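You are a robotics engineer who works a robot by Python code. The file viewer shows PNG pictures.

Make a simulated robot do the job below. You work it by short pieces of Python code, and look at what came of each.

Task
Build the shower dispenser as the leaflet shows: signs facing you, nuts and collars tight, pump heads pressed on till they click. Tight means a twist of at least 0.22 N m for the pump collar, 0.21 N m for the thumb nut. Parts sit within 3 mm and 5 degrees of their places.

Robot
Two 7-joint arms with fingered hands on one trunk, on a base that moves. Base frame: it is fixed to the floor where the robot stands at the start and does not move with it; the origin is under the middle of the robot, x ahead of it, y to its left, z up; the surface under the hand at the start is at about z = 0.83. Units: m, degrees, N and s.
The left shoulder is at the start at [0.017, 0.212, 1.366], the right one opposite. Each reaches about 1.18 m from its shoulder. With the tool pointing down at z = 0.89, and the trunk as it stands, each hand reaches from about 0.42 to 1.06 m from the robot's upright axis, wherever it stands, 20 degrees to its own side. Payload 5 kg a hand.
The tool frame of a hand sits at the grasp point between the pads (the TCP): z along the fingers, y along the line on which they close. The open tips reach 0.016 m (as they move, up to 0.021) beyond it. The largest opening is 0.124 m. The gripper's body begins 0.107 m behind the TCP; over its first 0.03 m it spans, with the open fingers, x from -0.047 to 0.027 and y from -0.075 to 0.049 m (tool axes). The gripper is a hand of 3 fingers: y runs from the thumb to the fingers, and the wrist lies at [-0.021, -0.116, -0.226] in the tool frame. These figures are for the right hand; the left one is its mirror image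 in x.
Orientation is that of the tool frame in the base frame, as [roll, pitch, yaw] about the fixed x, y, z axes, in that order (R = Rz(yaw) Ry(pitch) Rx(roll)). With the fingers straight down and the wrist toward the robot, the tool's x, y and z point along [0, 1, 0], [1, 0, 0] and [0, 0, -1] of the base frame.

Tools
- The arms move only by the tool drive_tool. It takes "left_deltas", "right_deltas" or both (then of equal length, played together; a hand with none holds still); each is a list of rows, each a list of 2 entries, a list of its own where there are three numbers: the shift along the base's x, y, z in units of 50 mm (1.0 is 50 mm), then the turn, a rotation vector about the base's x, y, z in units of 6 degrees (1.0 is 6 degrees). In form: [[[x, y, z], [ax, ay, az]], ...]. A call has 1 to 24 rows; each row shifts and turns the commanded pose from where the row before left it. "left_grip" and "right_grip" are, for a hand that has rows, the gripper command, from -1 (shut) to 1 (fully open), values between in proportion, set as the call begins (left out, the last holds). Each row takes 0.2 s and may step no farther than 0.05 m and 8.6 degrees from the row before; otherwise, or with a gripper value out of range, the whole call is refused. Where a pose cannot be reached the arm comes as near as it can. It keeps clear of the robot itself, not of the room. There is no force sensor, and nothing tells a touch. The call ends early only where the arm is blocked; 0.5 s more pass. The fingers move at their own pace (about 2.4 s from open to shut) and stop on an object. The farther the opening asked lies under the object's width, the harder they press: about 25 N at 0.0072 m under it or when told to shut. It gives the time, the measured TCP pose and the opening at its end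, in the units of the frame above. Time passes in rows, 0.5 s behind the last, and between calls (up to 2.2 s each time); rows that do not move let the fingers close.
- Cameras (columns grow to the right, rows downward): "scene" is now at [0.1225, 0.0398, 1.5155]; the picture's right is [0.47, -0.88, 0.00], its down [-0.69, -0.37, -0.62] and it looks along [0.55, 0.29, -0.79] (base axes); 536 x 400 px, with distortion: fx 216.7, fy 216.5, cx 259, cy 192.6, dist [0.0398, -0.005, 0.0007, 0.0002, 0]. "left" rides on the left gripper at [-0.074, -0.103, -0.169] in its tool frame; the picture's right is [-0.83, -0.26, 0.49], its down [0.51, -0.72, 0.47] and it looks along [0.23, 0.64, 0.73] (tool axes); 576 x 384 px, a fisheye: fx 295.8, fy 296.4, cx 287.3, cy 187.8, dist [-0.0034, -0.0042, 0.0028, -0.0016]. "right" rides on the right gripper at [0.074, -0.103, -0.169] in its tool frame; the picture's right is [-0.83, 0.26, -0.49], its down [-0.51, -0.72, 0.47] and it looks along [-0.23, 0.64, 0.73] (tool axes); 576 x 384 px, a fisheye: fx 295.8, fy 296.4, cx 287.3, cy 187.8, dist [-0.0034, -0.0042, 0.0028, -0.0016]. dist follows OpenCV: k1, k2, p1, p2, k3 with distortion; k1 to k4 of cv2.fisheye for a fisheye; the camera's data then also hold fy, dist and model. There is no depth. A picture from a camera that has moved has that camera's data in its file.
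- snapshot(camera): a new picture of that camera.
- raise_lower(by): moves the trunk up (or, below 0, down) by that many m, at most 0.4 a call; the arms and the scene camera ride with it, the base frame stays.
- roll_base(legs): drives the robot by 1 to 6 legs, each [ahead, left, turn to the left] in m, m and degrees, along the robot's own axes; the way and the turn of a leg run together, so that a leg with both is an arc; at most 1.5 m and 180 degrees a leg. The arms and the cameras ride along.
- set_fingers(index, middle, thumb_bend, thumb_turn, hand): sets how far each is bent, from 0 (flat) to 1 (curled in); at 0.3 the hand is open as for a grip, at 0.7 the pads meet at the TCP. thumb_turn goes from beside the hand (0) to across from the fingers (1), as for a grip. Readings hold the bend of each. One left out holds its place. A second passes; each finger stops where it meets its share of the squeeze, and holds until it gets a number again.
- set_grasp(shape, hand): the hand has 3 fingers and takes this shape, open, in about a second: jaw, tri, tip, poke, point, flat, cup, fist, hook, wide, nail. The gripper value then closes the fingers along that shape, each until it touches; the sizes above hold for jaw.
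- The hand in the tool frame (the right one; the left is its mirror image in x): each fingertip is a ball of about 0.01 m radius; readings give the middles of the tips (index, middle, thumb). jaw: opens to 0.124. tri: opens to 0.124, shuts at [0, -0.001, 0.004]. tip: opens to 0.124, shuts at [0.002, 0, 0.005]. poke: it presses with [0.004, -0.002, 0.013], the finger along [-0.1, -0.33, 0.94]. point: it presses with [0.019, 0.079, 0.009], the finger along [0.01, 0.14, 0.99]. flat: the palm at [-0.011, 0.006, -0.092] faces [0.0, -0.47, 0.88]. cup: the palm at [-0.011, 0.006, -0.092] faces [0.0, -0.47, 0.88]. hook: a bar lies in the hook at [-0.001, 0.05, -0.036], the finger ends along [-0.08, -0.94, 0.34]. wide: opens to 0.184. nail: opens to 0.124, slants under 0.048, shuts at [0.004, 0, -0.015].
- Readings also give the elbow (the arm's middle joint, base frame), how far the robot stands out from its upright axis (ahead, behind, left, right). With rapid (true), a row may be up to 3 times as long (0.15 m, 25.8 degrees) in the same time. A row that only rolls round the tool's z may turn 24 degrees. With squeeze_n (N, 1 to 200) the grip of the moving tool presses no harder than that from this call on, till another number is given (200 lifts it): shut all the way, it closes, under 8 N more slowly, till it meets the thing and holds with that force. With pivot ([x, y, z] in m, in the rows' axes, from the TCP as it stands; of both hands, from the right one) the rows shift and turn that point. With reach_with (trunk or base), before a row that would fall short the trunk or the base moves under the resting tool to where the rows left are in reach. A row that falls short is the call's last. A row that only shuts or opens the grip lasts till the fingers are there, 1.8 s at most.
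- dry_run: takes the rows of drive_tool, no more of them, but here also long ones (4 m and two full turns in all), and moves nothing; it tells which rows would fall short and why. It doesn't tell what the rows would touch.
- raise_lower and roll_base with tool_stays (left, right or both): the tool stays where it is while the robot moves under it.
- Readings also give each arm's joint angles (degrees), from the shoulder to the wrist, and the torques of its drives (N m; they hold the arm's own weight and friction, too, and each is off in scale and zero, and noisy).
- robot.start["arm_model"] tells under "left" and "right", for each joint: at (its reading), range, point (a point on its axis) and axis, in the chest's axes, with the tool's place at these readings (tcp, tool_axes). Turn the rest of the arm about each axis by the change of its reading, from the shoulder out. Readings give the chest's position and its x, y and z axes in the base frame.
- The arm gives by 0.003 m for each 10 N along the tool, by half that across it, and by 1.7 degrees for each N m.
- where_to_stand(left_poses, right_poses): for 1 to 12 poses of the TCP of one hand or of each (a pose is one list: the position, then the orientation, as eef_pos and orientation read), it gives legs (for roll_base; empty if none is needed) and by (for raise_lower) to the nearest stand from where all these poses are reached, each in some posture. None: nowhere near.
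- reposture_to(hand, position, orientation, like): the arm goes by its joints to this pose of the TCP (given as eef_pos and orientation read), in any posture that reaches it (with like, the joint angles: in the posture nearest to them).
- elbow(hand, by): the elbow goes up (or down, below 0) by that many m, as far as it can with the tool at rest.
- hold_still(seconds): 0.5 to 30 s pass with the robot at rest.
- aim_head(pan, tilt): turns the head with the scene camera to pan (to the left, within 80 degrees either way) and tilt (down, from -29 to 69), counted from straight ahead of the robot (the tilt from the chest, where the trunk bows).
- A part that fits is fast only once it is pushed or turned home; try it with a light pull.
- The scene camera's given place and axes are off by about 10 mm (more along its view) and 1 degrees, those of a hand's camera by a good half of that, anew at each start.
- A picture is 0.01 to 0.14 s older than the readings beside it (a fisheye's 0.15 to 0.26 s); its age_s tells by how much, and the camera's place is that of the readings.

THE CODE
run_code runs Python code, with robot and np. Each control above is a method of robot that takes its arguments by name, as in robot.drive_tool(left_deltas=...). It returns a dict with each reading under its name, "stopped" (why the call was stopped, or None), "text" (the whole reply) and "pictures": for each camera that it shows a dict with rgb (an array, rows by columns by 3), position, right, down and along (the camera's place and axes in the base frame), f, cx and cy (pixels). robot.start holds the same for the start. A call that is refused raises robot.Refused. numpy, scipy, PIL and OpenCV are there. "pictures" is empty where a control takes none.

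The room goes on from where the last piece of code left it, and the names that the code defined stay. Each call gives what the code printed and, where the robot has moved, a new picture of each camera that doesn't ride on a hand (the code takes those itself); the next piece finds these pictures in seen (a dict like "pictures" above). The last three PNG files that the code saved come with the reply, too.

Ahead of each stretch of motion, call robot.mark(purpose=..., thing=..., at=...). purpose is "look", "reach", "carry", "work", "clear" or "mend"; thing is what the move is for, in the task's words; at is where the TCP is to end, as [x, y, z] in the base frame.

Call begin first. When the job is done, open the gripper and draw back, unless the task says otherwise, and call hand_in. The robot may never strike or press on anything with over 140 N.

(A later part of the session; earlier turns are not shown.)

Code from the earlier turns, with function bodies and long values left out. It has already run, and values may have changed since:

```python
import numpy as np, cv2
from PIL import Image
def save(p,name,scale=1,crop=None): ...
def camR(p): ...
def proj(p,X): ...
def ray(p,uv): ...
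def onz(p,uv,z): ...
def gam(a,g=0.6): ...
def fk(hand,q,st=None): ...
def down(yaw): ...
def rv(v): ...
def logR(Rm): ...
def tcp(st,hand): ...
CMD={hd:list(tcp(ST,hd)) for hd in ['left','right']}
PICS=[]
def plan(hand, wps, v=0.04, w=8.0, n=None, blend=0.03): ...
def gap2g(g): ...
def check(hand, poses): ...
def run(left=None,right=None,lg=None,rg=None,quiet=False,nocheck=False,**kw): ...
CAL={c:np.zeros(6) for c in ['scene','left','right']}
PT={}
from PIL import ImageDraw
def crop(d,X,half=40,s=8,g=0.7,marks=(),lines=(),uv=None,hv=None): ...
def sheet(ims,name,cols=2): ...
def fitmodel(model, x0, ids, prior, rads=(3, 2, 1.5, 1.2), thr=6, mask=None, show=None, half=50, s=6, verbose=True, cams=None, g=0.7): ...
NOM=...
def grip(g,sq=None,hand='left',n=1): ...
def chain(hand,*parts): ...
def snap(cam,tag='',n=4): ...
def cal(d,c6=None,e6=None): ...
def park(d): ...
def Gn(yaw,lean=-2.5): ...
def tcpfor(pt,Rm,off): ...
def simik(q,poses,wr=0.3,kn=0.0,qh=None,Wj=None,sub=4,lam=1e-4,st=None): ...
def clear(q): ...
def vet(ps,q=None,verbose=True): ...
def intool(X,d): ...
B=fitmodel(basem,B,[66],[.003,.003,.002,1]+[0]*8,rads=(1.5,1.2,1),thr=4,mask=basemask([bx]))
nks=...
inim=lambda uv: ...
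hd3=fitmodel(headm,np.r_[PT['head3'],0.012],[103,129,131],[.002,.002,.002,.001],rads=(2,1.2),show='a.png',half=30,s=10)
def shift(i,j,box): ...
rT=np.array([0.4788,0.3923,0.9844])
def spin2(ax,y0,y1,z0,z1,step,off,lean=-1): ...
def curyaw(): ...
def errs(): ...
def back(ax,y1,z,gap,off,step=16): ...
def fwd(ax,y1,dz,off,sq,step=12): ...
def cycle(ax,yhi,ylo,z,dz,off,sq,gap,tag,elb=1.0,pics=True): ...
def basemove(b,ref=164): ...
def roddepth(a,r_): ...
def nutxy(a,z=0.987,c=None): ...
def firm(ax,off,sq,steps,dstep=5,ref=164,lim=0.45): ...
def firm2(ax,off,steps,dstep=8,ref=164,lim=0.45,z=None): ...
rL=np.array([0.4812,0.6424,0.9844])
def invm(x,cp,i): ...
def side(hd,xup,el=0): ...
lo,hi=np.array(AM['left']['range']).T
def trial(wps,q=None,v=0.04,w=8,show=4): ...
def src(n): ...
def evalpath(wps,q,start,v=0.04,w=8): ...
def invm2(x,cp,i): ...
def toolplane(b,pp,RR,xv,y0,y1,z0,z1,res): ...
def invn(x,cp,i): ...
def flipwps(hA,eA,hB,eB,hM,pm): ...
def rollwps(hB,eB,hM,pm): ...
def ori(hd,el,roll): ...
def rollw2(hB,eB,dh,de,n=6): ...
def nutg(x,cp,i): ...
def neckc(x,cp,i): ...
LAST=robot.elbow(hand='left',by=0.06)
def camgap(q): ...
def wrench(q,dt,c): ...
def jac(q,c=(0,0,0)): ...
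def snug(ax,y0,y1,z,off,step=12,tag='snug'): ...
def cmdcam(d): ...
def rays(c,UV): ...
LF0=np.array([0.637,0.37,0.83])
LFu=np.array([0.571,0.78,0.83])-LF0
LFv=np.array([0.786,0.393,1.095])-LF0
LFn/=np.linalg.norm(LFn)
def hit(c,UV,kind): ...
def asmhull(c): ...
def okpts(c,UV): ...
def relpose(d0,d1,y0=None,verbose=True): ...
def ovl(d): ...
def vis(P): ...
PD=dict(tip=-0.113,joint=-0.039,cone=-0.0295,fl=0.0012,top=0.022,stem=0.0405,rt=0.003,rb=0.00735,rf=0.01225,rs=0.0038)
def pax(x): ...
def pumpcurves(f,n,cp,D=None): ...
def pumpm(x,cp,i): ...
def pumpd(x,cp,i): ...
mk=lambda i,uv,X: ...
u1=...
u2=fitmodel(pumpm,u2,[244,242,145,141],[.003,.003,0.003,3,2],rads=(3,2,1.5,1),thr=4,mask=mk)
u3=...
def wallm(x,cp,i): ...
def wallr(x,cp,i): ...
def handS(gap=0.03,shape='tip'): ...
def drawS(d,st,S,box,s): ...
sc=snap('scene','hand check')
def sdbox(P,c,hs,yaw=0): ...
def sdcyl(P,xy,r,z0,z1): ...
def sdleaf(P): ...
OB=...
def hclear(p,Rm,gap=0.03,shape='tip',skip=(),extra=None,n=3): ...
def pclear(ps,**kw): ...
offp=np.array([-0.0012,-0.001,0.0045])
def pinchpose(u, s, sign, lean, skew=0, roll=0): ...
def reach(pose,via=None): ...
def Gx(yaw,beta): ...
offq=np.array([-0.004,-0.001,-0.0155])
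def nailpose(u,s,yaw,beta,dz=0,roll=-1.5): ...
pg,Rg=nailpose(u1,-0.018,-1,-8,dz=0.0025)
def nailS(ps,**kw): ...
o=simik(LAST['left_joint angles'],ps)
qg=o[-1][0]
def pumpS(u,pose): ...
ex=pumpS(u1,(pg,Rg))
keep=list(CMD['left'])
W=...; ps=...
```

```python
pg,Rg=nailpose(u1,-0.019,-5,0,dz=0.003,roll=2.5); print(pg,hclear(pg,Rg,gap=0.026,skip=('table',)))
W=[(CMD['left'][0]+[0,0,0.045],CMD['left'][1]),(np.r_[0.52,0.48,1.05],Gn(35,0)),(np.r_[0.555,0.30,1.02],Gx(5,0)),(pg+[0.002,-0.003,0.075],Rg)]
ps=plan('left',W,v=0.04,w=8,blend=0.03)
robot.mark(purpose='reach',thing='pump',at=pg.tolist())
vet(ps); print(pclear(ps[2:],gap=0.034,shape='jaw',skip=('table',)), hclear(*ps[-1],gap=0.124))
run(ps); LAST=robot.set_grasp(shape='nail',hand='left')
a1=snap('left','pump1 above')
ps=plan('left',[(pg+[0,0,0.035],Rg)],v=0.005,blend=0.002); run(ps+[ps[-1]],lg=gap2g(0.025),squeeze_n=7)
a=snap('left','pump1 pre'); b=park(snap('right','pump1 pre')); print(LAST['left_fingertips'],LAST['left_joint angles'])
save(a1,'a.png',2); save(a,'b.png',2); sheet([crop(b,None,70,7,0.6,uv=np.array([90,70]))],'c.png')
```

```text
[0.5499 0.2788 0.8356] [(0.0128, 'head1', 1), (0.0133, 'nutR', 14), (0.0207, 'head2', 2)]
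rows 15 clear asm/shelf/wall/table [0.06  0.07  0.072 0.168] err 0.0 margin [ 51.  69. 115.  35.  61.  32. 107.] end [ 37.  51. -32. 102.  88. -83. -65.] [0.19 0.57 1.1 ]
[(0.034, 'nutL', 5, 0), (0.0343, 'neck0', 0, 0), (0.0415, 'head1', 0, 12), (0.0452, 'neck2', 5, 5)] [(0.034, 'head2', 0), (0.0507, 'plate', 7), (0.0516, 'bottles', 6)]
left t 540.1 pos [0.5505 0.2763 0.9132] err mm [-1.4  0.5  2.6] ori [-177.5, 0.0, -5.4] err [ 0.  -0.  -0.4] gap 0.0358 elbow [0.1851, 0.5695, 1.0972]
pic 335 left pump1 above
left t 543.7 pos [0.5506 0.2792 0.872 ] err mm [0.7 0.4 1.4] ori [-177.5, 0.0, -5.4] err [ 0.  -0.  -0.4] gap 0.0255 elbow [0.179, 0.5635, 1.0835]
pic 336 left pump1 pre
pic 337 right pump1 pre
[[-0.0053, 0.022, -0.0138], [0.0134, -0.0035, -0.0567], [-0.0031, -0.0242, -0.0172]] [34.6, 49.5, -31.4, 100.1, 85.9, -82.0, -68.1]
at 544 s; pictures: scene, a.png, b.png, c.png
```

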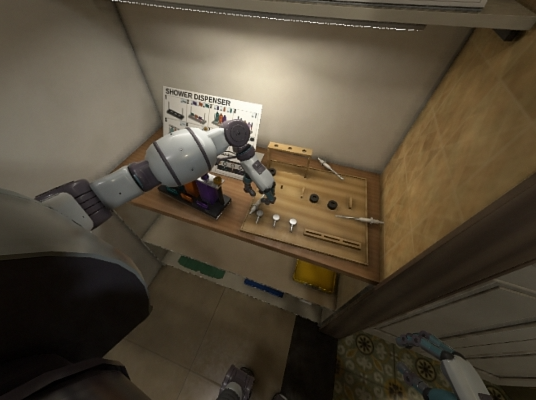

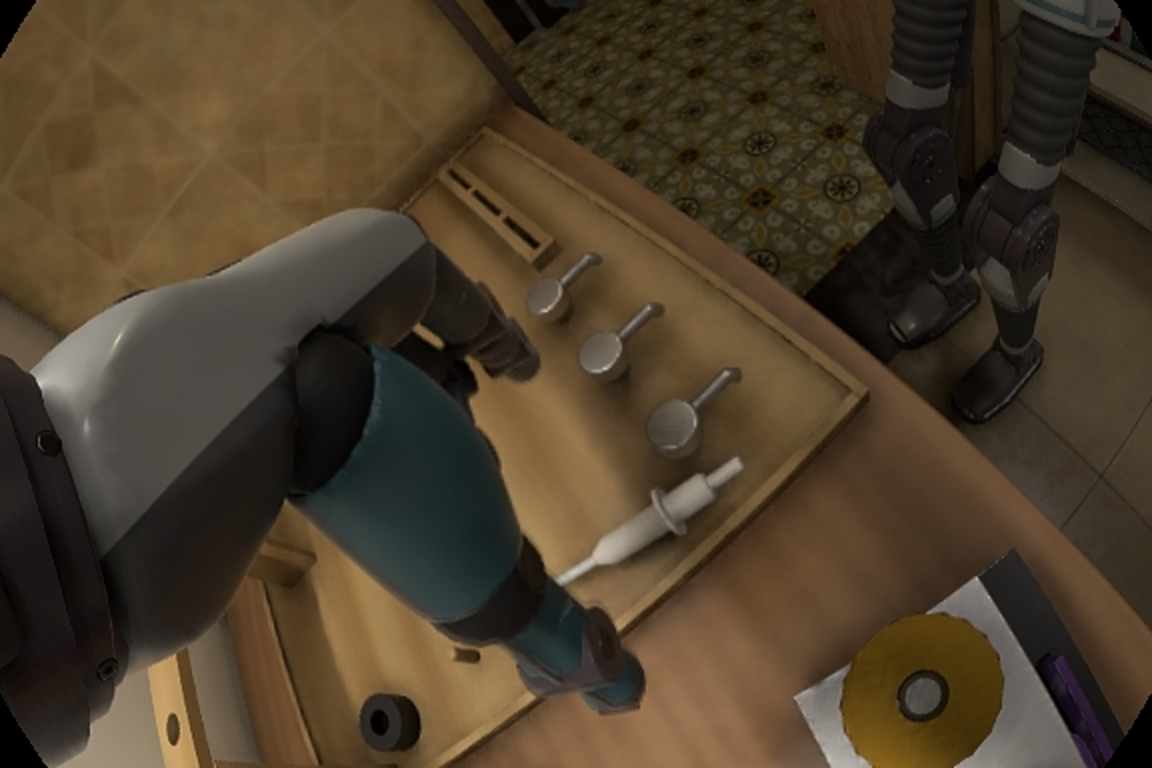

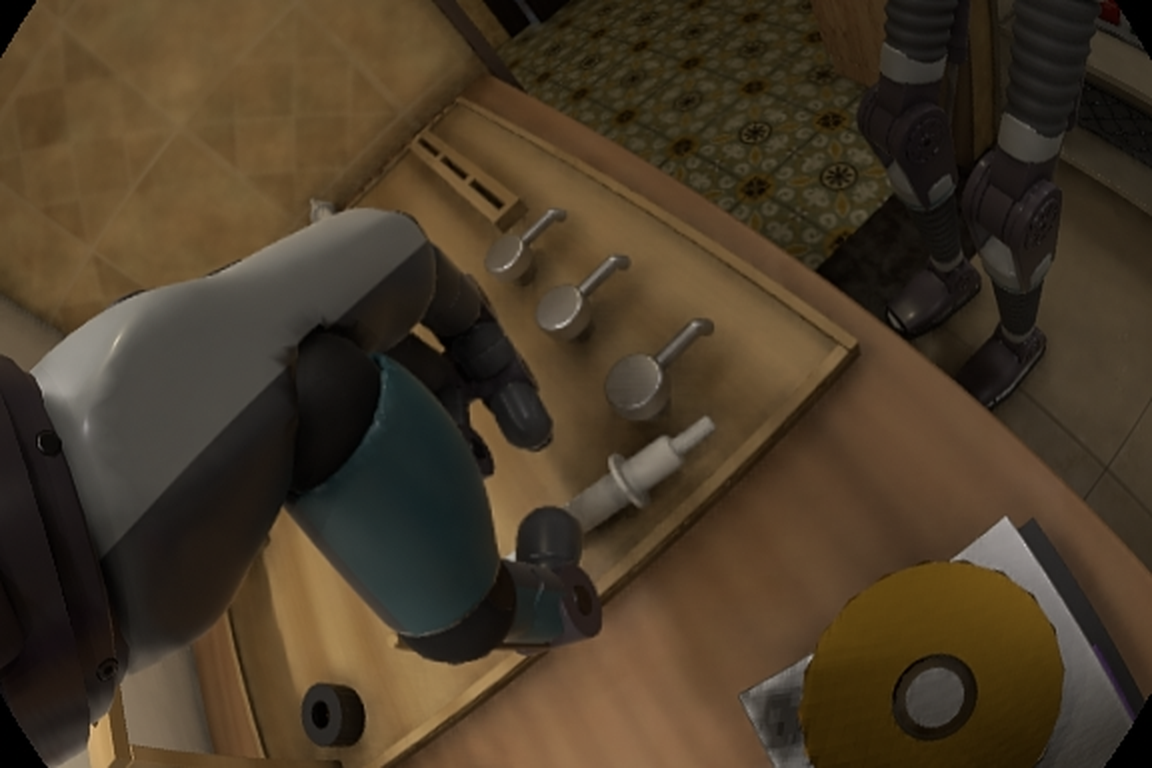

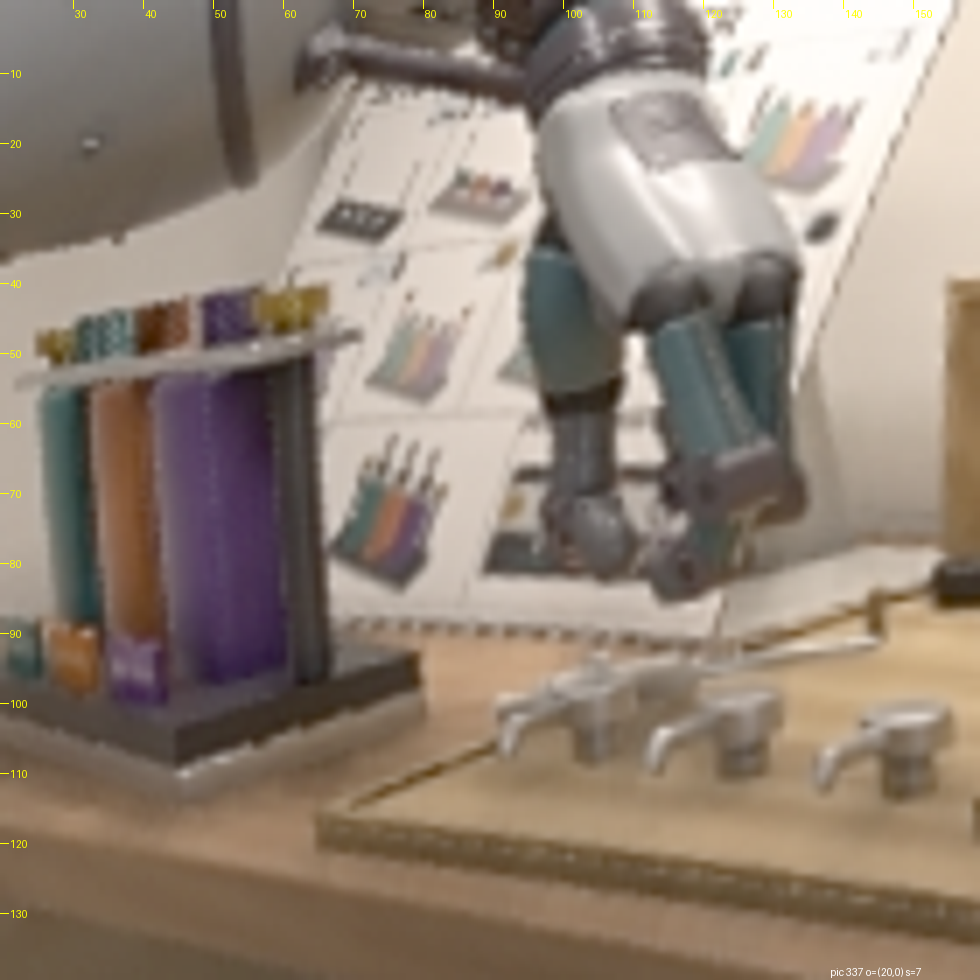

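```python
p_,R_,pts,axs=fk('left',LAST['left_joint angles'],LAST); el,wr=pts[3],pts[5]; dax=(el-wr)/np.linalg.norm(el-wr); c=cal(b); print(el,wr)
for uv in ((10,38.5),(20,37),(28,35.5),(36,33),(45,30),(52,26.5),(58,22),(63,17),(70,11)):
    r=ray(c,uv); A=np.c_[r,-dax]; t,s=np.linalg.lstsq(A,wr-c['position'],rcond=None)[0]; print(uv,'s',round(s,3),'r',round(np.linalg.norm(c['position']+t*r-wr-s*dax),3))
HMq=lambda uv:(uv[:,0]>293)
u1=fitmodel(pumpm,u1,[335,336],[.003,.003,0.0003,3,0.1],rads=(4,3,2,1.5,1),thr=4,mask=lambda i,uv,X:inim(uv)&(uv[:,0]>(282 if i==335 else 294)),show='a.png',half=(60,50),s=7)
ua=fitmodel(pumpm,u1,[336],[.003,.003,0,1,0],rads=(2,1.5,1),thr=4,mask=lambda i,uv,X:inim(uv)&(uv[:,0]>294))
print(intool(ua[:3]+pax(ua)*-0.019,a))
```

```text
[0.1777 0.5633 1.0815] [0.5814 0.3821 1.1016]
(10, 38.5) s 0.231 r 0.075
(20, 37) s 0.205 r 0.079
(28, 35.5) s 0.184 r 0.08
(36, 33) s 0.164 r 0.079
(45, 30) s 0.141 r 0.077
(52, 26.5) s 0.123 r 0.073
(58, 22) s 0.107 r 0.065
(63, 17) s 0.095 r 0.055
(70, 11) s 0.077 r 0.044
fit [  0.529    0.2772   0.8431 179.5356   4.7014] 
 sd [0.0003 0.0005 0.001  0.1528 0.1023] n [78, 56] med px 0.27
fit [  0.5288   0.2773   0.8431 180.1704   4.7014] 
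 sd [0.0001 0.0001 0.     0.3558 0.    ] n [57] med px 0.22
[-0.0023  0.003   0.0305]
at 544 s; pictures: a.png
```

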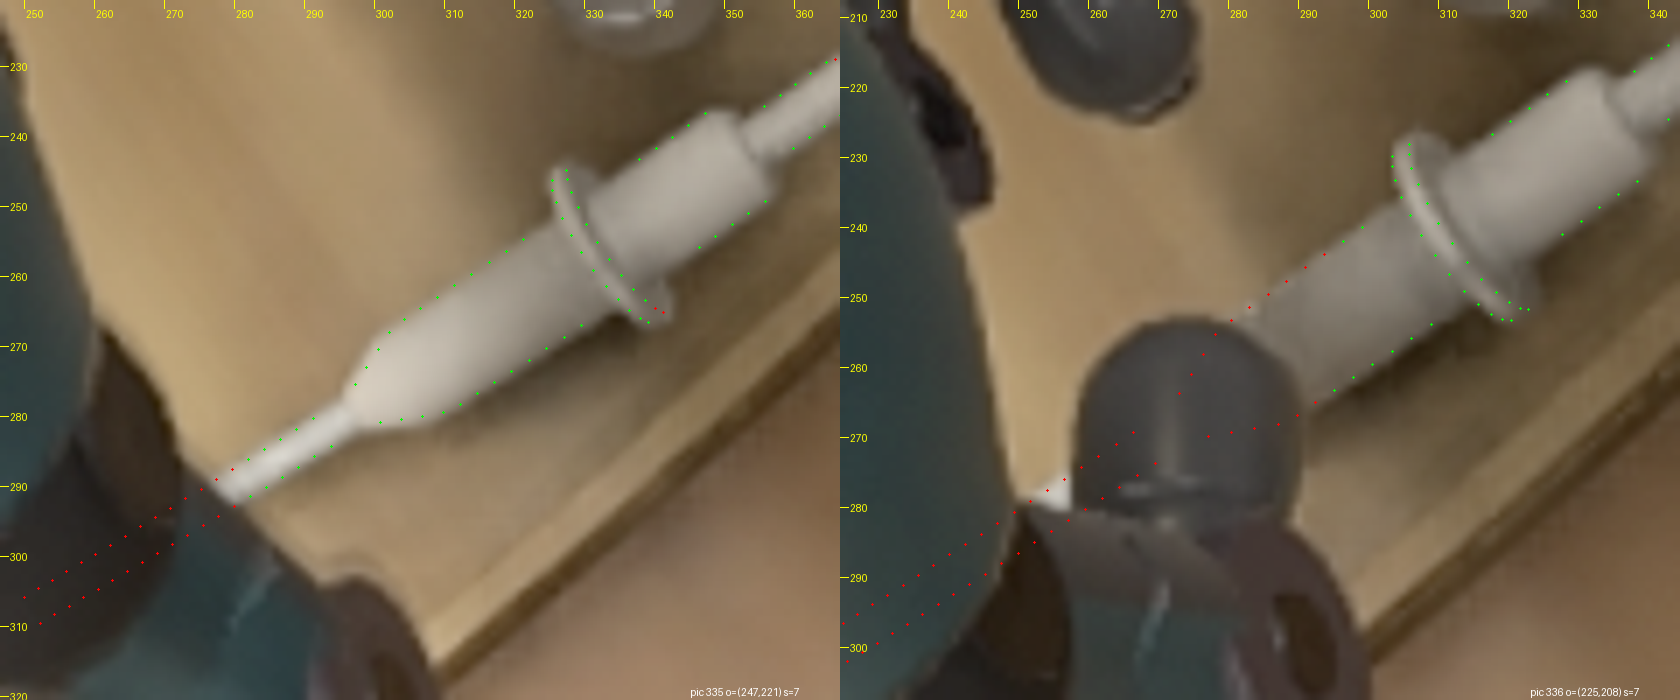

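```python
m1=lambda i,uv,X:inim(uv)&(uv[:,0]>(282 if i==335 else 294))
u1=fitmodel(pumpm,np.r_[0.527,0.2798,0.8497,179.5,4.7],[257,270,286,335,336],[.003,.003,0.003,3,0.1],rads=(3,2,1.5,1),thr=4,mask=m1)
ua=fitmodel(pumpm,np.r_[0.527,0.2798,0.8497,179.5,4.7],[336],[.003,.003,0,1,0],rads=(3,2,1.5,1),thr=4,mask=m1,show='a.png',half=(60,50),s=9)
print(intool(ua[:3]+pax(ua)*-0.019,a))
for uv in ((352,292),(330,309.5),(385,240)): print(onz(cal(a),np.array(uv),0.8415))
```

```text
fit [  0.5276   0.2795   0.8483 179.3573   3.962 ] 
 sd [0.0002 0.0002 0.0005 0.1596 0.3437] n [116, 110, 117, 80, 55] med px 0.33
fit [  0.5271   0.2808   0.8497 179.6515   4.7   ] 
 sd [0.0001 0.0001 0.     0.3214 0.    ] n [51] med px 0.2
[-0.0043 -0.0004  0.024 ]
[0.5218 0.3297 0.8415]
[0.5423 0.3328 0.8415]
[0.4819 0.3096 0.8415]
at 544 s; pictures: a.png
```

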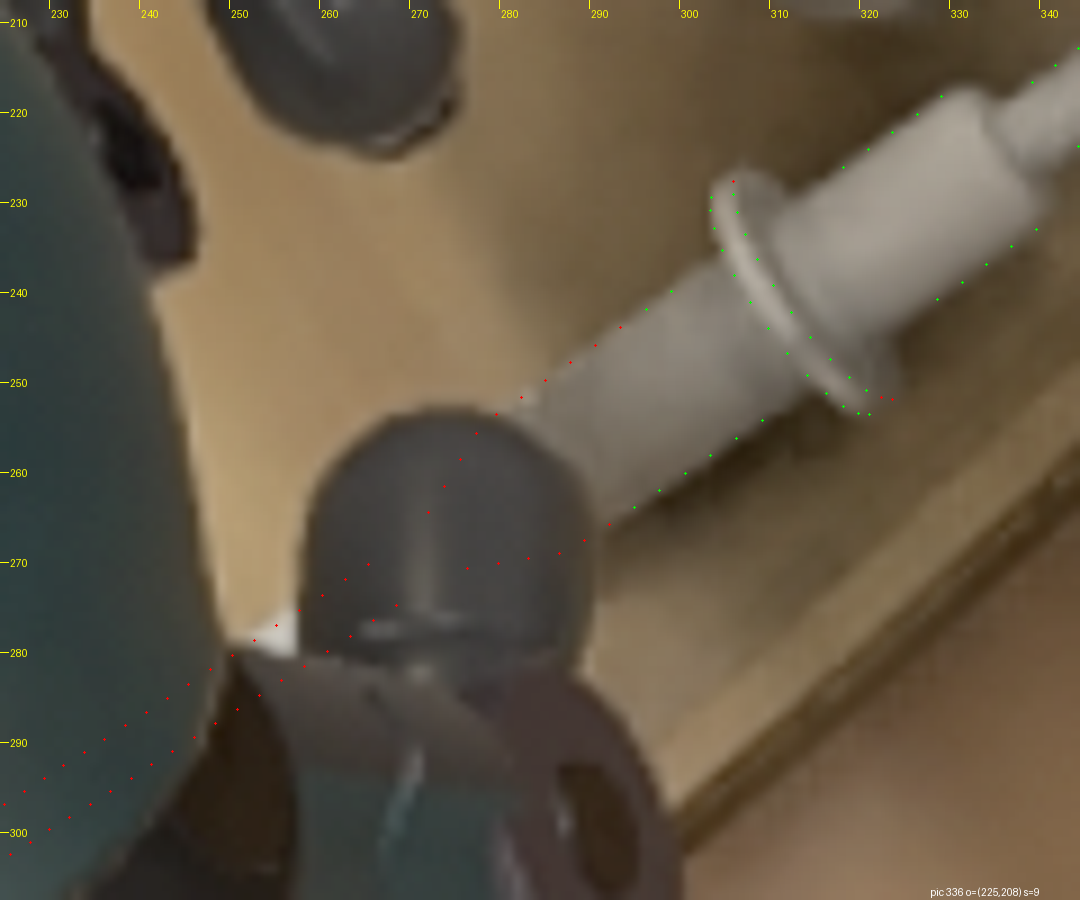

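```python
LAST=robot.elbow(hand='left',by=0.07); print(LAST['left_elbow'],LAST['left_joint angles'],camgap(LAST['left_joint angles']))
Rg=Gx(-5,0)@rv([0.8,0,0]); pg=np.r_[0.5495,0.2784,0.8328]
ps=chain('left',([(pg+[0,0,0.012],Rg)],dict(v=0.008,blend=0.002)),([(pg,Rg)],dict(v=0.004,blend=0.001)))
if vet(ps):
    run(ps+[ps[-1]]); print(LAST['left_fingertips'],LAST['left_joint torques'])
    a=snap('left','pump1 down'); b=park(snap('right','pump1 down'))
    sheet([crop(a,None,60,7,0.6,uv=np.array([285,235])),crop(b,None,60,7,0.6,uv=np.array([80,65]))],'a.png')
```

```text
[0.2006, 0.5967, 1.1494] [45.2, 57.0, -49.0, 100.1, 94.0, -71.4, -68.1] (0.081, -0.077)
rows 8 clear asm/shelf/wall/table [0.008 0.206 0.181 0.13 ] err 0.0 margin [109.  79.  98.  44.  69.  44. 100.] end [ 43.  56. -49.  97.  95. -69. -72.] [0.19 0.59 1.13]
left t 546.8 pos [0.5498 0.2794 0.835 ] err mm [0.3 1.  2.2] ori [-179.0, 0.2, -5.4] err [ 0.22  0.18 -0.4 ] gap 0.0257 elbow [0.1947, 0.5913, 1.1348]
[[-0.0053, 0.022, -0.0138], [0.0134, -0.0035, -0.0567], [-0.003, -0.0224, -0.017]] [26.45, 17.67, 14.92, 6.69, 1.07, 0.04, 0.21]
pic 338 left pump1 down
pic 339 right pump1 down
at 547 s; pictures: scene, a.png
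```

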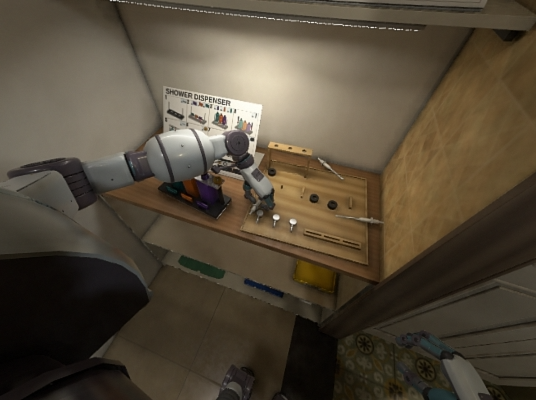

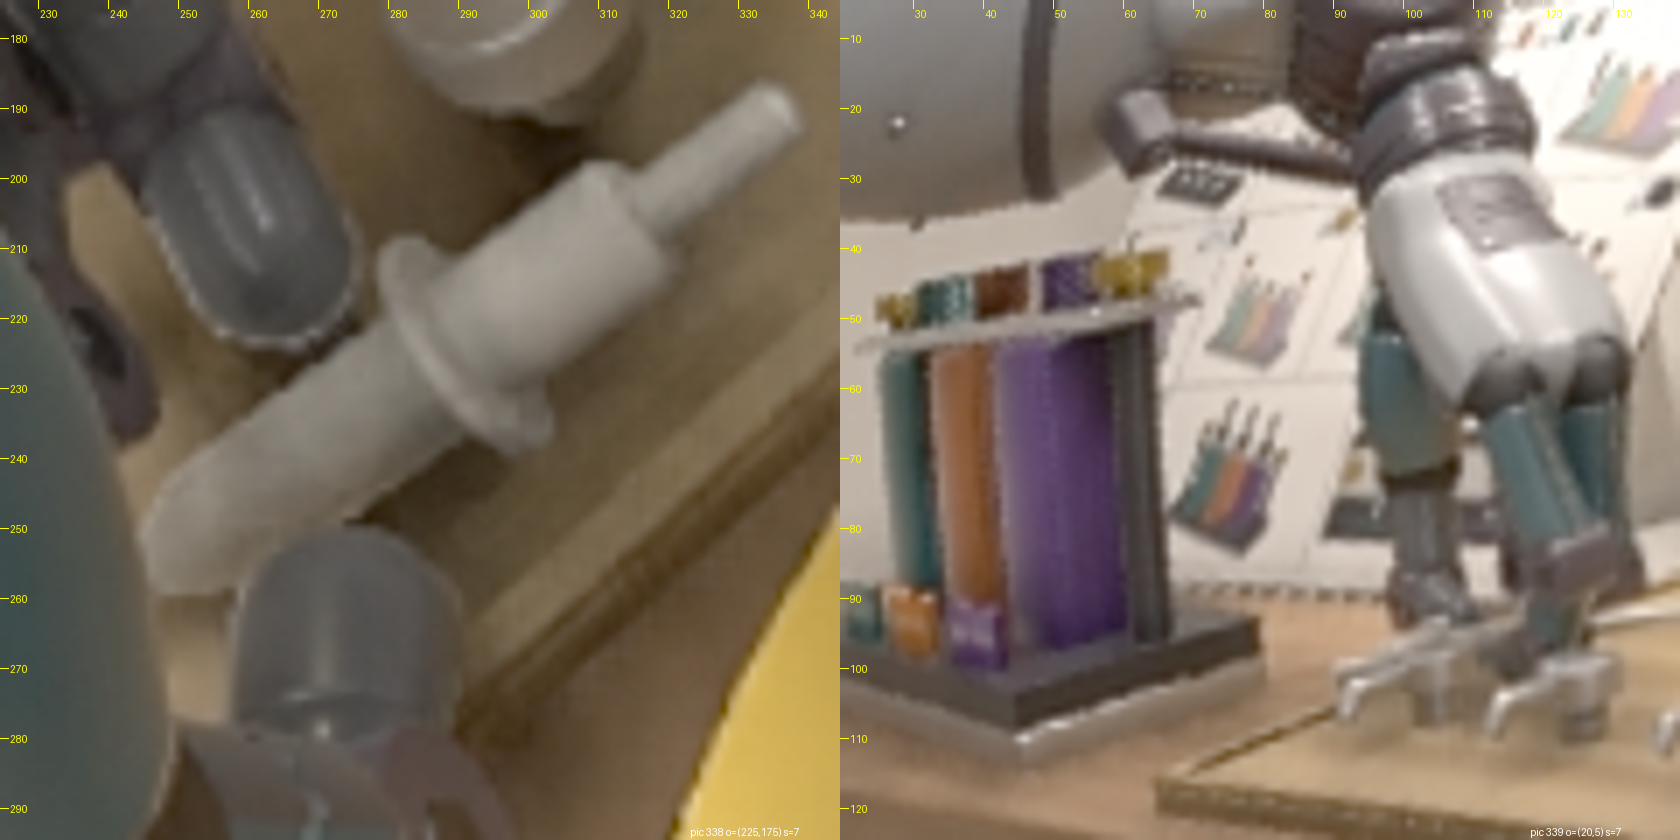

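```python
pg=pg-[0,0,0.0013]
run([(pg,Rg)],quiet=True); print(errs(),LAST['left_fingertips'])
grip(0.004,8,n=5)
a0=snap('left','pump1 pinched')
robot.mark(purpose='carry',thing='pump',at=[0.48,0.446,1.0])
ps=plan('left',[(pg+[0,0,0.028],Rg)],v=0.007,blend=0.002); run(ps+[ps[-1]]); print(LAST['left_fingertips'])
a=snap('left','pump1 lifted'); b=park(snap('right','pump1 lifted'))
sheet([crop(a0,None,60,5,0.6,uv=np.array([285,235])),crop(a,None,60,5,0.6,uv=np.array([285,235])),crop(b,None,40,8,0.6,uv=np.array([118,85]))],'a.png',cols=3)
```

```text
(array([ 0.6, -0.5,  3.9]), array([ 0.32,  0.17, -0.2 ])) [[-0.0053, 0.022, -0.0138], [0.0134, -0.0035, -0.0567], [-0.003, -0.0224, -0.017]]
left t 549.3 pos [0.55   0.2796 0.8343] err mm [0.5 1.2 2.8] ori [-179.3, -0.1, -5.2] err [-0.11 -0.09 -0.2 ] gap 0.0084 elbow [0.1937, 0.5916, 1.1296]
tips [[-0.0055, 0.0117, -0.0148], [0.0133, -0.0038, -0.0676], [-0.0028, -0.0175, -0.016]] bend [0.74, 0.99, 0.5, 1.0]
pic 340 left pump1 pinched
left t 550.7 pos [0.5521 0.2776 0.8625] err mm [ 2.6 -0.8  3. ] ori [-179.3, -0.2, -5.2] err [-0.12 -0.19 -0.2 ] gap 0.0083 elbow [0.1916, 0.5936, 1.1414]
[[-0.0055, 0.0117, -0.0148], [0.0136, -0.002, -0.0723], [-0.0028, -0.0175, -0.016]]
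pic 341 left pump1 lifted
pic 342 right pump1 lifted
at 551 s; pictures: scene, a.png
```

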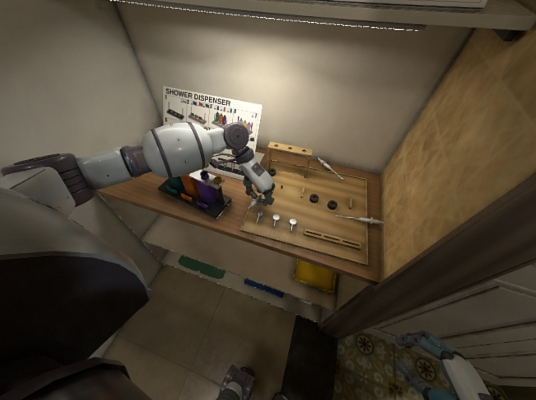

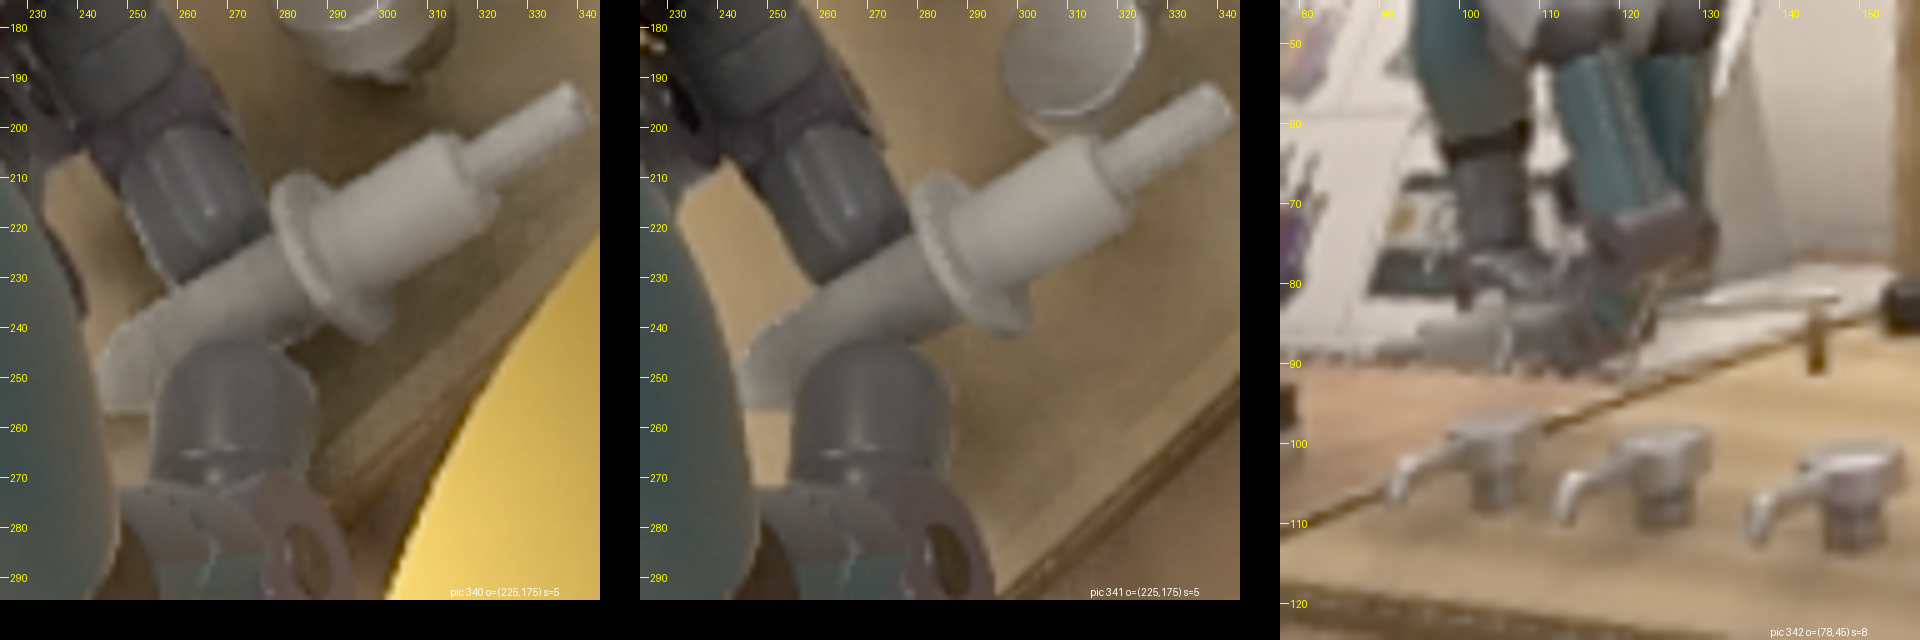

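```python
def toolpose(d):
    t,M=NOM['left']; c=cal(d); Rm=camR(c)@rv(CAL['left'][3:]).T@M.T; return c['position']-camR(c)@rv(CAL['left'][3:]).T@(CAL['left'][:3])-Rm@t,Rm
def fitheld(a,f0,n0,prior=(.002,.0015,.0015,3,3),b=None,mask=None,rads=(3,2,1.5,1),half=(60,50),s=7):
    # flange centre f and axis n (toward the stem) in the tool frame
    p,Rm=toolpose(a); e1=np.cross(n0,[0,1.,0]); e1/=np.linalg.norm(e1); e2=np.cross(n0,e1)
    N=lambda x:rv(e1*x[3]+e2*x[4])@n0
    def m(x,cp,i): return pumpcurves(p+Rm@x[:3],Rm@N(x),cp)
    x=fitmodel(m,np.r_[f0,0,0],[a['id']]+([b['id']] if b else []),prior,rads=rads,thr=3,mask=mask,show=True,half=half,s=s); return x[:3],N(x)
thumb=lambda uv:(np.hypot(uv[:,0]-270,uv[:,1]-258)<18)|(uv[:,0]<247)|((uv[:,1]>258)&(uv[:,0]<300))
pp,RR=toolpose(a0); f0=RR.T@(np.array([0.5275,0.2800,0.8492])-pp); n0=RR.T@pax(np.r_[0,0,0,177,4.7]); print(f0,n0)
f1,n1=fitheld(a,f0,n0,prior=(.002,.0015,.0007,3,3),mask=lambda i,uv,X:inim(uv)&~thumb(uv)); print(f1,n1); ims=fitmodel.ims
pp,RR=toolpose(a); ims.append(crop(b,None,40,10,0.6,uv=np.array([118,85]),marks=[pp+RR@(f1+n1*PD[k]) for k in('tip','joint','fl','stem')])); sheet(ims,'a.png')
```

```text
[-0.0222  0.0008 -0.0153] [-0.9957  0.0389 -0.0843]
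fit [-0.0224 -0.0004 -0.0144 -2.1136  3.0782] 
 sd [0.0005 0.0007 0.001  0.6725 1.0875] n [50] med px 0.32
[-0.0224 -0.0004 -0.0144] [-0.9905  0.002  -0.1377]
at 551 s; pictures: a.png
```

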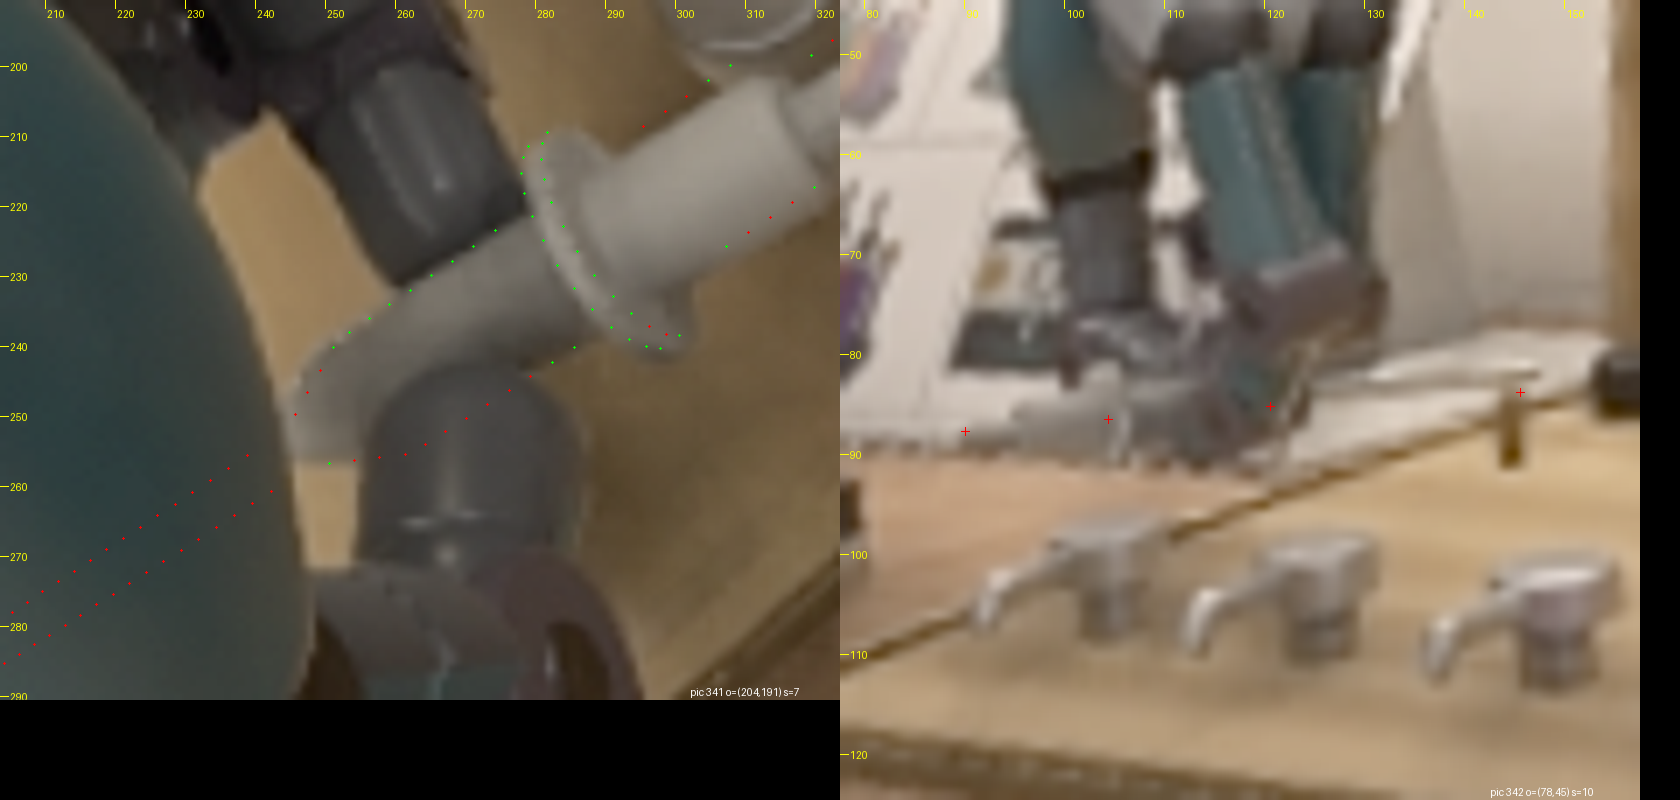

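```python
f1,n1=fitheld(a,f0,n0,prior=(.002,.0015,.0003,3,0),mask=lambda i,uv,X:inim(uv)&~thumb(uv)); print(f1,n1)
def heldS(f,n): return np.array([np.r_[f+n*s,r] for s,r in ((-0.113,.003),(-0.09,.003),(-0.065,.003),(-0.035,.007),(0,.012),(0.018,.007),(0.035,.004))])
def upright(n,yaw):
    R0=Gx(yaw,85 if n[0]<0 else -85); v=R0@n; ax=np.cross(v,[0,0,1.]); return rv(ax/np.linalg.norm(ax)*np.degrees(np.arcsin(np.linalg.norm(ax))))@R0
def atneck(k,f,Rm,h): return (np.r_[nks[k][:2],0.9875+0.0012+h]-Rm@f,Rm)
for yw in (135,145,152):
    Ri=upright(n1,yw); hov=atneck(2,f1,Ri,0.125)
    W=[(pg+[0.003,-0.01,0.10],Gx(5,0)),(np.r_[0.555,0.27,1.03],Gx(40,12)),(np.r_[0.53,0.33,1.11],Gx(95,45)),hov]
    r_,Q=evalpath(W+[atneck(2,f1,Ri,0.031)],LAST['left_joint angles'],CMD['left']); print(yw,r_,Q[-5].round(),Q[-1].round()); ps=plan('left',W,v=0.04,w=8,blend=0.02); print(len(ps),pclear(ps[1:],gap=0.014,extra=heldS(f1,n1)))
    print(hclear(*atneck(2,f1,Ri,0.031),gap=0.03))
o=trial(W+[atneck(2,f1,Ri,0.031)],show=3)
```

```text
fit [-0.0222 -0.0015 -0.0152 -1.784   0.    ] 
 sd [0.0002 0.0003 0.0003 0.3754 0.    ] n [42] med px 0.24
[-0.0222 -0.0015 -0.0152] [-0.9964  0.0077 -0.0843]
135 {'marg': np.float64(0.0), 'q6': np.float64(0.0), 'elb': (np.float64(1.15), np.float64(1.43)), 'err': np.float64(0.0), 'cl': array([0.04, 0.09, 0.05, 0.11]), 'trav': np.float64(685.0), 'n': 25} [ 116.  110. -140.  128.  102.   20.   45.] [ 100.   91. -147.  118.  100.   54.   57.]
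23 [(0.0102, 'neck2', 21, 21), (0.0293, 'plate', 21, 21), (0.0344, 'nutR', 21, 18), (0.0347, 'bottles', 21, 21)]
[(-0.0068, 'neck1', 19), (0.0027, 'plate', 20), (0.0035, 'nutR', 5)]
145 {'marg': np.float64(12.0), 'q6': np.float64(3.0), 'elb': (np.float64(1.15), np.float64(1.48)), 'err': np.float64(0.0), 'cl': array([0.04, 0.09, 0.06, 0.12]), 'trav': np.float64(482.0), 'n': 26} [ 16. 102. -58. 132. 117.  55.  45.] [ 13.  89. -62. 122. 112.  63.  47.]
24 [(0.0102, 'neck2', 21, 22), (0.0293, 'plate', 21, 22), (0.034, 'nutR', 21, 19), (0.0347, 'bottles', 21, 22)]
[(0.003, 'nutR', 5), (0.0036, 'neck1', 19), (0.0041, 'plate', 19)]
152 {'marg': np.float64(0.0), 'q6': np.float64(6.0), 'elb': (np.float64(1.15), np.float64(1.43)), 'err': np.float64(0.077), 'cl': array([0.04, 0.09, 0.05, 0.17]), 'trav': np.float64(860.0), 'n': 27} [ 131.  122. -147.  136.  -27.  -25.  170.] [ 128.  126. -147.  132.  -25.  -21.  170.]
25 [(0.0102, 'neck2', 21, 23), (0.0293, 'plate', 21, 23), (0.0339, 'nutR', 21, 20), (0.0347, 'bottles', 21, 23)]
[(0.0035, 'nutR', 5), (0.0045, 'plate', 18), (0.0063, 'neck2', 17)]
0 [0.55  0.276 0.877] [ 44.  58. -47. 101.  95. -70. -66.] elb [0.19 0.6  1.15] err 0.0 marg 43.0 [0.04 0.2  0.18 0.17]
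3 [0.553 0.269 0.964] [ 45.  63. -44. 109.  95. -65. -42.] elb [0.18 0.63 1.18] err 0.0 marg 35.0 [0.12 0.13 0.15 0.24]
6 [0.555 0.27  1.026] [ 47.  67. -41. 114.  92. -61. -14.] elb [0.16 0.64 1.21] err 0.0 marg 30.0 [0.17 0.09 0.13 0.28]
9 [0.546 0.291 1.058] [ 40.  76. -37. 117.  98. -47.   2.] elb [0.11 0.67 1.26] err 0.0 marg 27.0 [0.18 0.11 0.09 0.31]
12 [0.537 0.313 1.088] [ 33.  88. -37. 121. 103. -29.  20.] elb [0.06 0.69 1.34] err 0.0 marg 23.0 [0.19 0.15 0.07 0.32]
15 [0.527 0.339 1.108] [ 27. 100. -41. 127.  93.  -6.  50.] elb [0.03 0.69 1.43] err 0.0 marg 17.0 [0.19 0.2  0.07 0.31]
18 [0.514 0.377 1.102] [ 123.  108. -137.  131.    9.  -11.  130.] elb [-0.09  0.67  1.29] err 0.0 marg 10.0 [0.18 0.3  0.06 0.25]
21 [0.501 0.415 1.095] [ 131.  119. -147.  135.  -28.  -22.  169.] elb [-0.15  0.64  1.23] err 0.0112 marg 0.0 [0.19 0.36 0.08 0.23]
24 [0.493 0.441 1.053] [ 132.  128. -147.  135.  -25.  -24.  169.] elb [-0.2   0.6   1.19] err 0.0514 marg 0.0 [0.21 0.4  0.11 0.23]
26 [0.493 0.441 0.996] [ 129.  127. -147.  132.  -24.  -20.  169.] elb [-0.21  0.6   1.21] err 0.0774 marg 0.0 [0.21 0.41 0.11 0.21]
at 551 s; pictures: none, as the robot has not moved
```

```python
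def nullto(q,z):
    q=np.array(q,float); p0,R0,pts,axs=fk('left',q,LAST)
    for it in range(200):
        p,Rm,pts,axs=fk('left',q,LAST); e=z-pts[3][2]
        if abs(e)<0.003: break
        J=np.vstack([np.cross(axs,p-pts).T,0.3*axs.T]); nv=np.linalg.svd(J)[2][-1]; g=sum(np.cross(axs[j],pts[3]-pts[j])[2]*nv[j] for j in range(3))
        q2=q+nv*np.sign(g*e)*1.5+np.degrees(np.linalg.pinv(J)@np.r_[p0-p,0.3*np.radians(logR(R0@Rm.T))])
        if (q2<lo).any() or (q2>hi).any(): break
        q=q2
    return q
mid=(np.r_[0.54,0.30,1.07],Gx(60,15))
W1=[(pg+[0.003,-0.01,0.10],Gx(5,0)),mid]; r_,Q=evalpath(W1,LAST['left_joint angles'],CMD['left']); print(r_,Q[-1].round()); qm=Q[-1]
for ze in (1.12,1.05,1.0):
  q=nullto(qm,ze); print(ze,q.round(),clear(q).round(3),camgap(q))
  for yw in (140,150):
    Ri=upright(n1,yw); hov=atneck(2,f1,Ri,0.125)
    for m2 in (Gx(110,35),Gx(100,50)):
        r_,Q=evalpath([(np.r_[0.515,0.37,1.11],m2),hov,atneck(2,f1,Ri,0.033)],q,mid); print('  ',yw,{k:(float(v) if np.isscalar(v) else np.array(v)) for k,v in r_.items()},Q[-4].round(),Q[-1].round())
```

```text
{'marg': np.float64(23.0), 'q6': np.float64(53.0), 'elb': (np.float64(1.15), np.float64(1.27)), 'err': np.float64(0.0), 'cl': array([0.05, 0.1 , 0.09, 0.17]), 'trav': np.float64(153.0), 'n': 10} [ 44.  77. -38. 121.  87. -53.  11.]
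1.12 [ 23.  58.  -6. 121.  78. -75.   8.] [0.19  0.106 0.152 0.244] (0.112, -0.004)
   140 {'marg': 10.0, 'q6': 32.0, 'elb': array([0.92, 1.12]), 'err': 0.0, 'cl': array([0.16, 0.11, 0.14, 0.11]), 'trav': 308.0, 'n': 18.0} [-12.  11.  38. 130.  68. -39.  47.] [-14.   9.  34. 121.  80. -32.  29.]
   140 {'marg': 15.0, 'q6': 33.0, 'elb': array([0.92, 1.12]), 'err': 0.0, 'cl': array([0.16, 0.11, 0.14, 0.11]), 'trav': 271.0, 'n': 17.0} [-11.  11.  38. 129.  69. -40.  47.] [-14.   8.  35. 121.  80. -33.  29.]
   150 {'marg': 9.0, 'q6': 22.0, 'elb': array([0.91, 1.12]), 'err': 0.0, 'cl': array([0.16, 0.11, 0.14, 0.12]), 'trav': 316.0, 'n': 19.0} [-10.   4.  37. 133.  51. -36.  57.] [-16.   6.  31. 124.  60. -22.  46.]
   150 {'marg': 11.0, 'q6': 25.0, 'elb': array([0.91, 1.12]), 'err': 0.0, 'cl': array([0.16, 0.11, 0.14, 0.12]), 'trav': 313.0, 'n': 18.0} [ -9.   3.  38. 133.  52. -38.  55.] [-15.   4.  32. 124.  62. -25.  43.]
1.05 [ 23.  46.   2. 121.  72. -87.   4.] [0.166 0.106 0.21  0.194] (0.11, -0.02)
   140 {'marg': 10.0, 'q6': 48.0, 'elb': array([0.89, 1.05]), 'err': 0.0, 'cl': array([0.16, 0.11, 0.21, 0.11]), 'trav': 278.0, 'n': 18.0} [ -2.   1.  45. 130.  68. -53.  40.] [ -5.  -3.  44. 121.  76. -48.  24.]
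   140 {'marg': 15.0, 'q6': 48.0, 'elb': array([0.89, 1.05]), 'err': 0.0, 'cl': array([0.16, 0.11, 0.21, 0.11]), 'trav': 238.0, 'n': 17.0} [ -2.   0.  45. 129.  68. -54.  39.] [ -4.  -4.  44. 121.  76. -48.  24.]
   150 {'marg': 9.0, 'q6': 37.0, 'elb': array([0.89, 1.05]), 'err': 0.0, 'cl': array([0.16, 0.11, 0.21, 0.12]), 'trav': 285.0, 'n': 19.0} [ -3.  -5.  43. 133.  55. -47.  45.] [ -7.  -6.  40. 124.  66. -37.  31.]
   150 {'marg': 11.0, 'q6': 39.0, 'elb': array([0.89, 1.05]), 'err': 0.0, 'cl': array([0.16, 0.11, 0.21, 0.12]), 'trav': 277.0, 'n': 18.0} [ -1.  -6.  44. 133.  56. -49.  44.] [ -6.  -8.  42. 124.  66. -39.  30.]
1.0 [ 24.  36.   8. 121.  67. -97.   1.] [0.145 0.106 0.271 0.158] (0.106, -0.035)
   140 {'marg': 10.0, 'q6': 59.0, 'elb': array([0.89, 1.  ]), 'err': 0.0, 'cl': array([0.15, 0.11, 0.27, 0.11]), 'trav': 259.0, 'n': 18.0} [  6.  -7.  52. 130.  66. -64.  34.] [  4. -11.  52. 121.  73. -59.  20.]
   140 {'marg': 12.0, 'q6': 60.0, 'elb': array([0.89, 1.  ]), 'err': 0.0, 'cl': array([0.15, 0.11, 0.27, 0.11]), 'trav': 220.0, 'n': 17.0} [  7.  -7.  52. 129.  66. -65.  34.] [  4. -11.  53. 121.  73. -60.  20.]
   150 {'marg': 8.0, 'q6': 49.0, 'elb': array([0.89, 1.  ]), 'err': 0.0, 'cl': array([0.15, 0.11, 0.27, 0.12]), 'trav': 268.0, 'n': 19.0} [  5. -12.  50. 133.  56. -56.  37.] [  2. -15.  49. 124.  66. -49.  24.]
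   150 {'marg': 7.0, 'q6': 51.0, 'elb': array([0.89, 1.  ]), 'err': 0.0, 'cl': array([0.15, 0.11, 0.27, 0.12]), 'trav': 254.0, 'n': 18.0} [  7. -13.  52. 133.  57. -58.  36.] [  3. -16.  51. 124.  66. -51.  22.]
at 551 s; pictures: none, as the robot has not moved
```

```python
_handS=handS
def handS(gap=0.03,shape='tip'):
    S=_handS(gap,'jaw' if shape=='jaw' else 'tip')
    if shape=='nail':
        g=gap/2
        S[0]=(-0.0055,g+0.009,-0.0148,.011); S[1]=(-0.007,g+0.031,-0.016,.011); S[2]=(-0.009,0.052+0.5*g,-0.041,.012); S[3]=(-0.01,0.048+0.3*g,-0.07,.012)
        S[5]=(-0.003,-g-0.011,-0.0165,.011); S[6]=(-0.002,-g-0.035,-0.022,.013); S[7]=(0,-0.05-0.5*g,-0.062,.017)
    return S
mid=(np.r_[0.555,0.27,0.98],Gx(15,2))
ps=plan('left',[(pg+[0.002,-0.005,0.07],Gx(0,0)),mid],v=0.025,w=6,blend=0.015)
if vet(ps):
    run(ps); LAST=robot.elbow(hand='left',by=1.03-LAST['left_elbow'][2]); print(LAST['left_elbow'],LAST['left_joint angles'],LAST['left_finger_gap'])
    a=snap('left','pump1 mid'); print('shift in hand',shift(341,a['id'],(284,205,322,232)))
Ri=upright(n1,148); hov=atneck(2,f1,Ri,0.127)
W=[(np.r_[0.54,0.30,1.06],Gx(60,18)),(np.r_[0.515,0.37,1.11],Gx(103,50)),hov]
ps=plan('left',W,v=0.04,w=8,blend=0.02); ok=vet(ps); print(pclear(ps,gap=0.014,shape='nail',extra=heldS(f1,n1)),check('left',ps)); o=trial(W+[atneck(2,f1,Ri,0.031)],show=4)
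print(hclear(*atneck(2,f1,Ri,0.031),gap=0.03,shape='nail'))
```

```text
rows 7 clear asm/shelf/wall/table [0.036 0.111 0.15  0.164] err 0.0 margin [110.  80.  99.  34.  68.  45. 103.] end [ 47.  63. -43. 110.  94. -66. -42.] [0.18 0.63 1.19]
left t 552.4 pos [0.5559 0.2708 0.9819] err mm [0.9 0.8 1.9] ori [179.9, 2.2, 14.6] err [-0.15  0.17 -0.4 ] gap 0.0083 elbow [0.1817, 0.623, 1.1889]
[0.1658, 0.5183, 1.0297] [29.0, 40.5, -9.4, 109.7, 77.4, -93.1, -44.6] 0.0077
pic 343 left pump1 mid
shift in hand [-0.4174 -3.0872]
rows 21 clear asm/shelf/wall/table [0.089 0.102 0.24  0.149] err 0.0 margin [ 67.  15. 100.  11.  87.  23. 131.] end [  2.  -8.  47. 133.  58. -53.  41.] [-0.03  0.17  0.89]
[(0.0122, 'neck2', 21, 20), (0.0313, 'plate', 21, 20), (0.0367, 'bottles', 21, 20), (0.0397, 'nutR', 21, 19)] (True, 'every row is in reach')
0 [0.554 0.272 0.986] [ 28.  41.  -8. 110.  77. -93. -41.] elb [0.16 0.52 1.03] err 0.0 marg 22.0 [0.09 0.11 0.25 0.15]
4 [0.544 0.292 1.037] [ 24.  41.   2. 116.  74. -91. -12.] elb [0.14 0.53 1.03] err 0.0 marg 24.0 [0.13 0.1  0.24 0.17]
8 [0.532 0.323 1.076] [ 16.  38.  16. 121.  73. -88.  12.] elb [0.09 0.51 1.  ] err 0.0 marg 23.0 [0.16 0.14 0.25 0.19]
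12 [0.517 0.364 1.105] [  8.  30.  31. 125.  71. -84.  31.] elb [0.03 0.46 0.96] err 0.0 marg 19.0 [0.18 0.21 0.29 0.2 ]
16 [0.505 0.402 1.102] [  2.  12.  42. 130.  64. -70.  38.] elb [-0.02  0.33  0.91] err 0.0 marg 14.0 [0.18 0.32 0.31 0.21]
20 [0.493 0.439 1.087] [  1.  -8.  47. 132.  59. -53.  40.] elb [-0.03  0.17  0.89] err 0.0 marg 12.0 [0.18 0.41 0.35 0.19]
23 [0.492 0.44  0.996] [ -2. -11.  46. 123.  68. -45.  25.] elb [-0.06  0.15  0.9 ] err 0.0 marg 12.0 [0.16 0.47 0.35 0.12]
[(0.0045, 'plate', 18), (0.0063, 'neck2', 17), (0.0068, 'neck1', 19)]
at 554 s; pictures: scene
```

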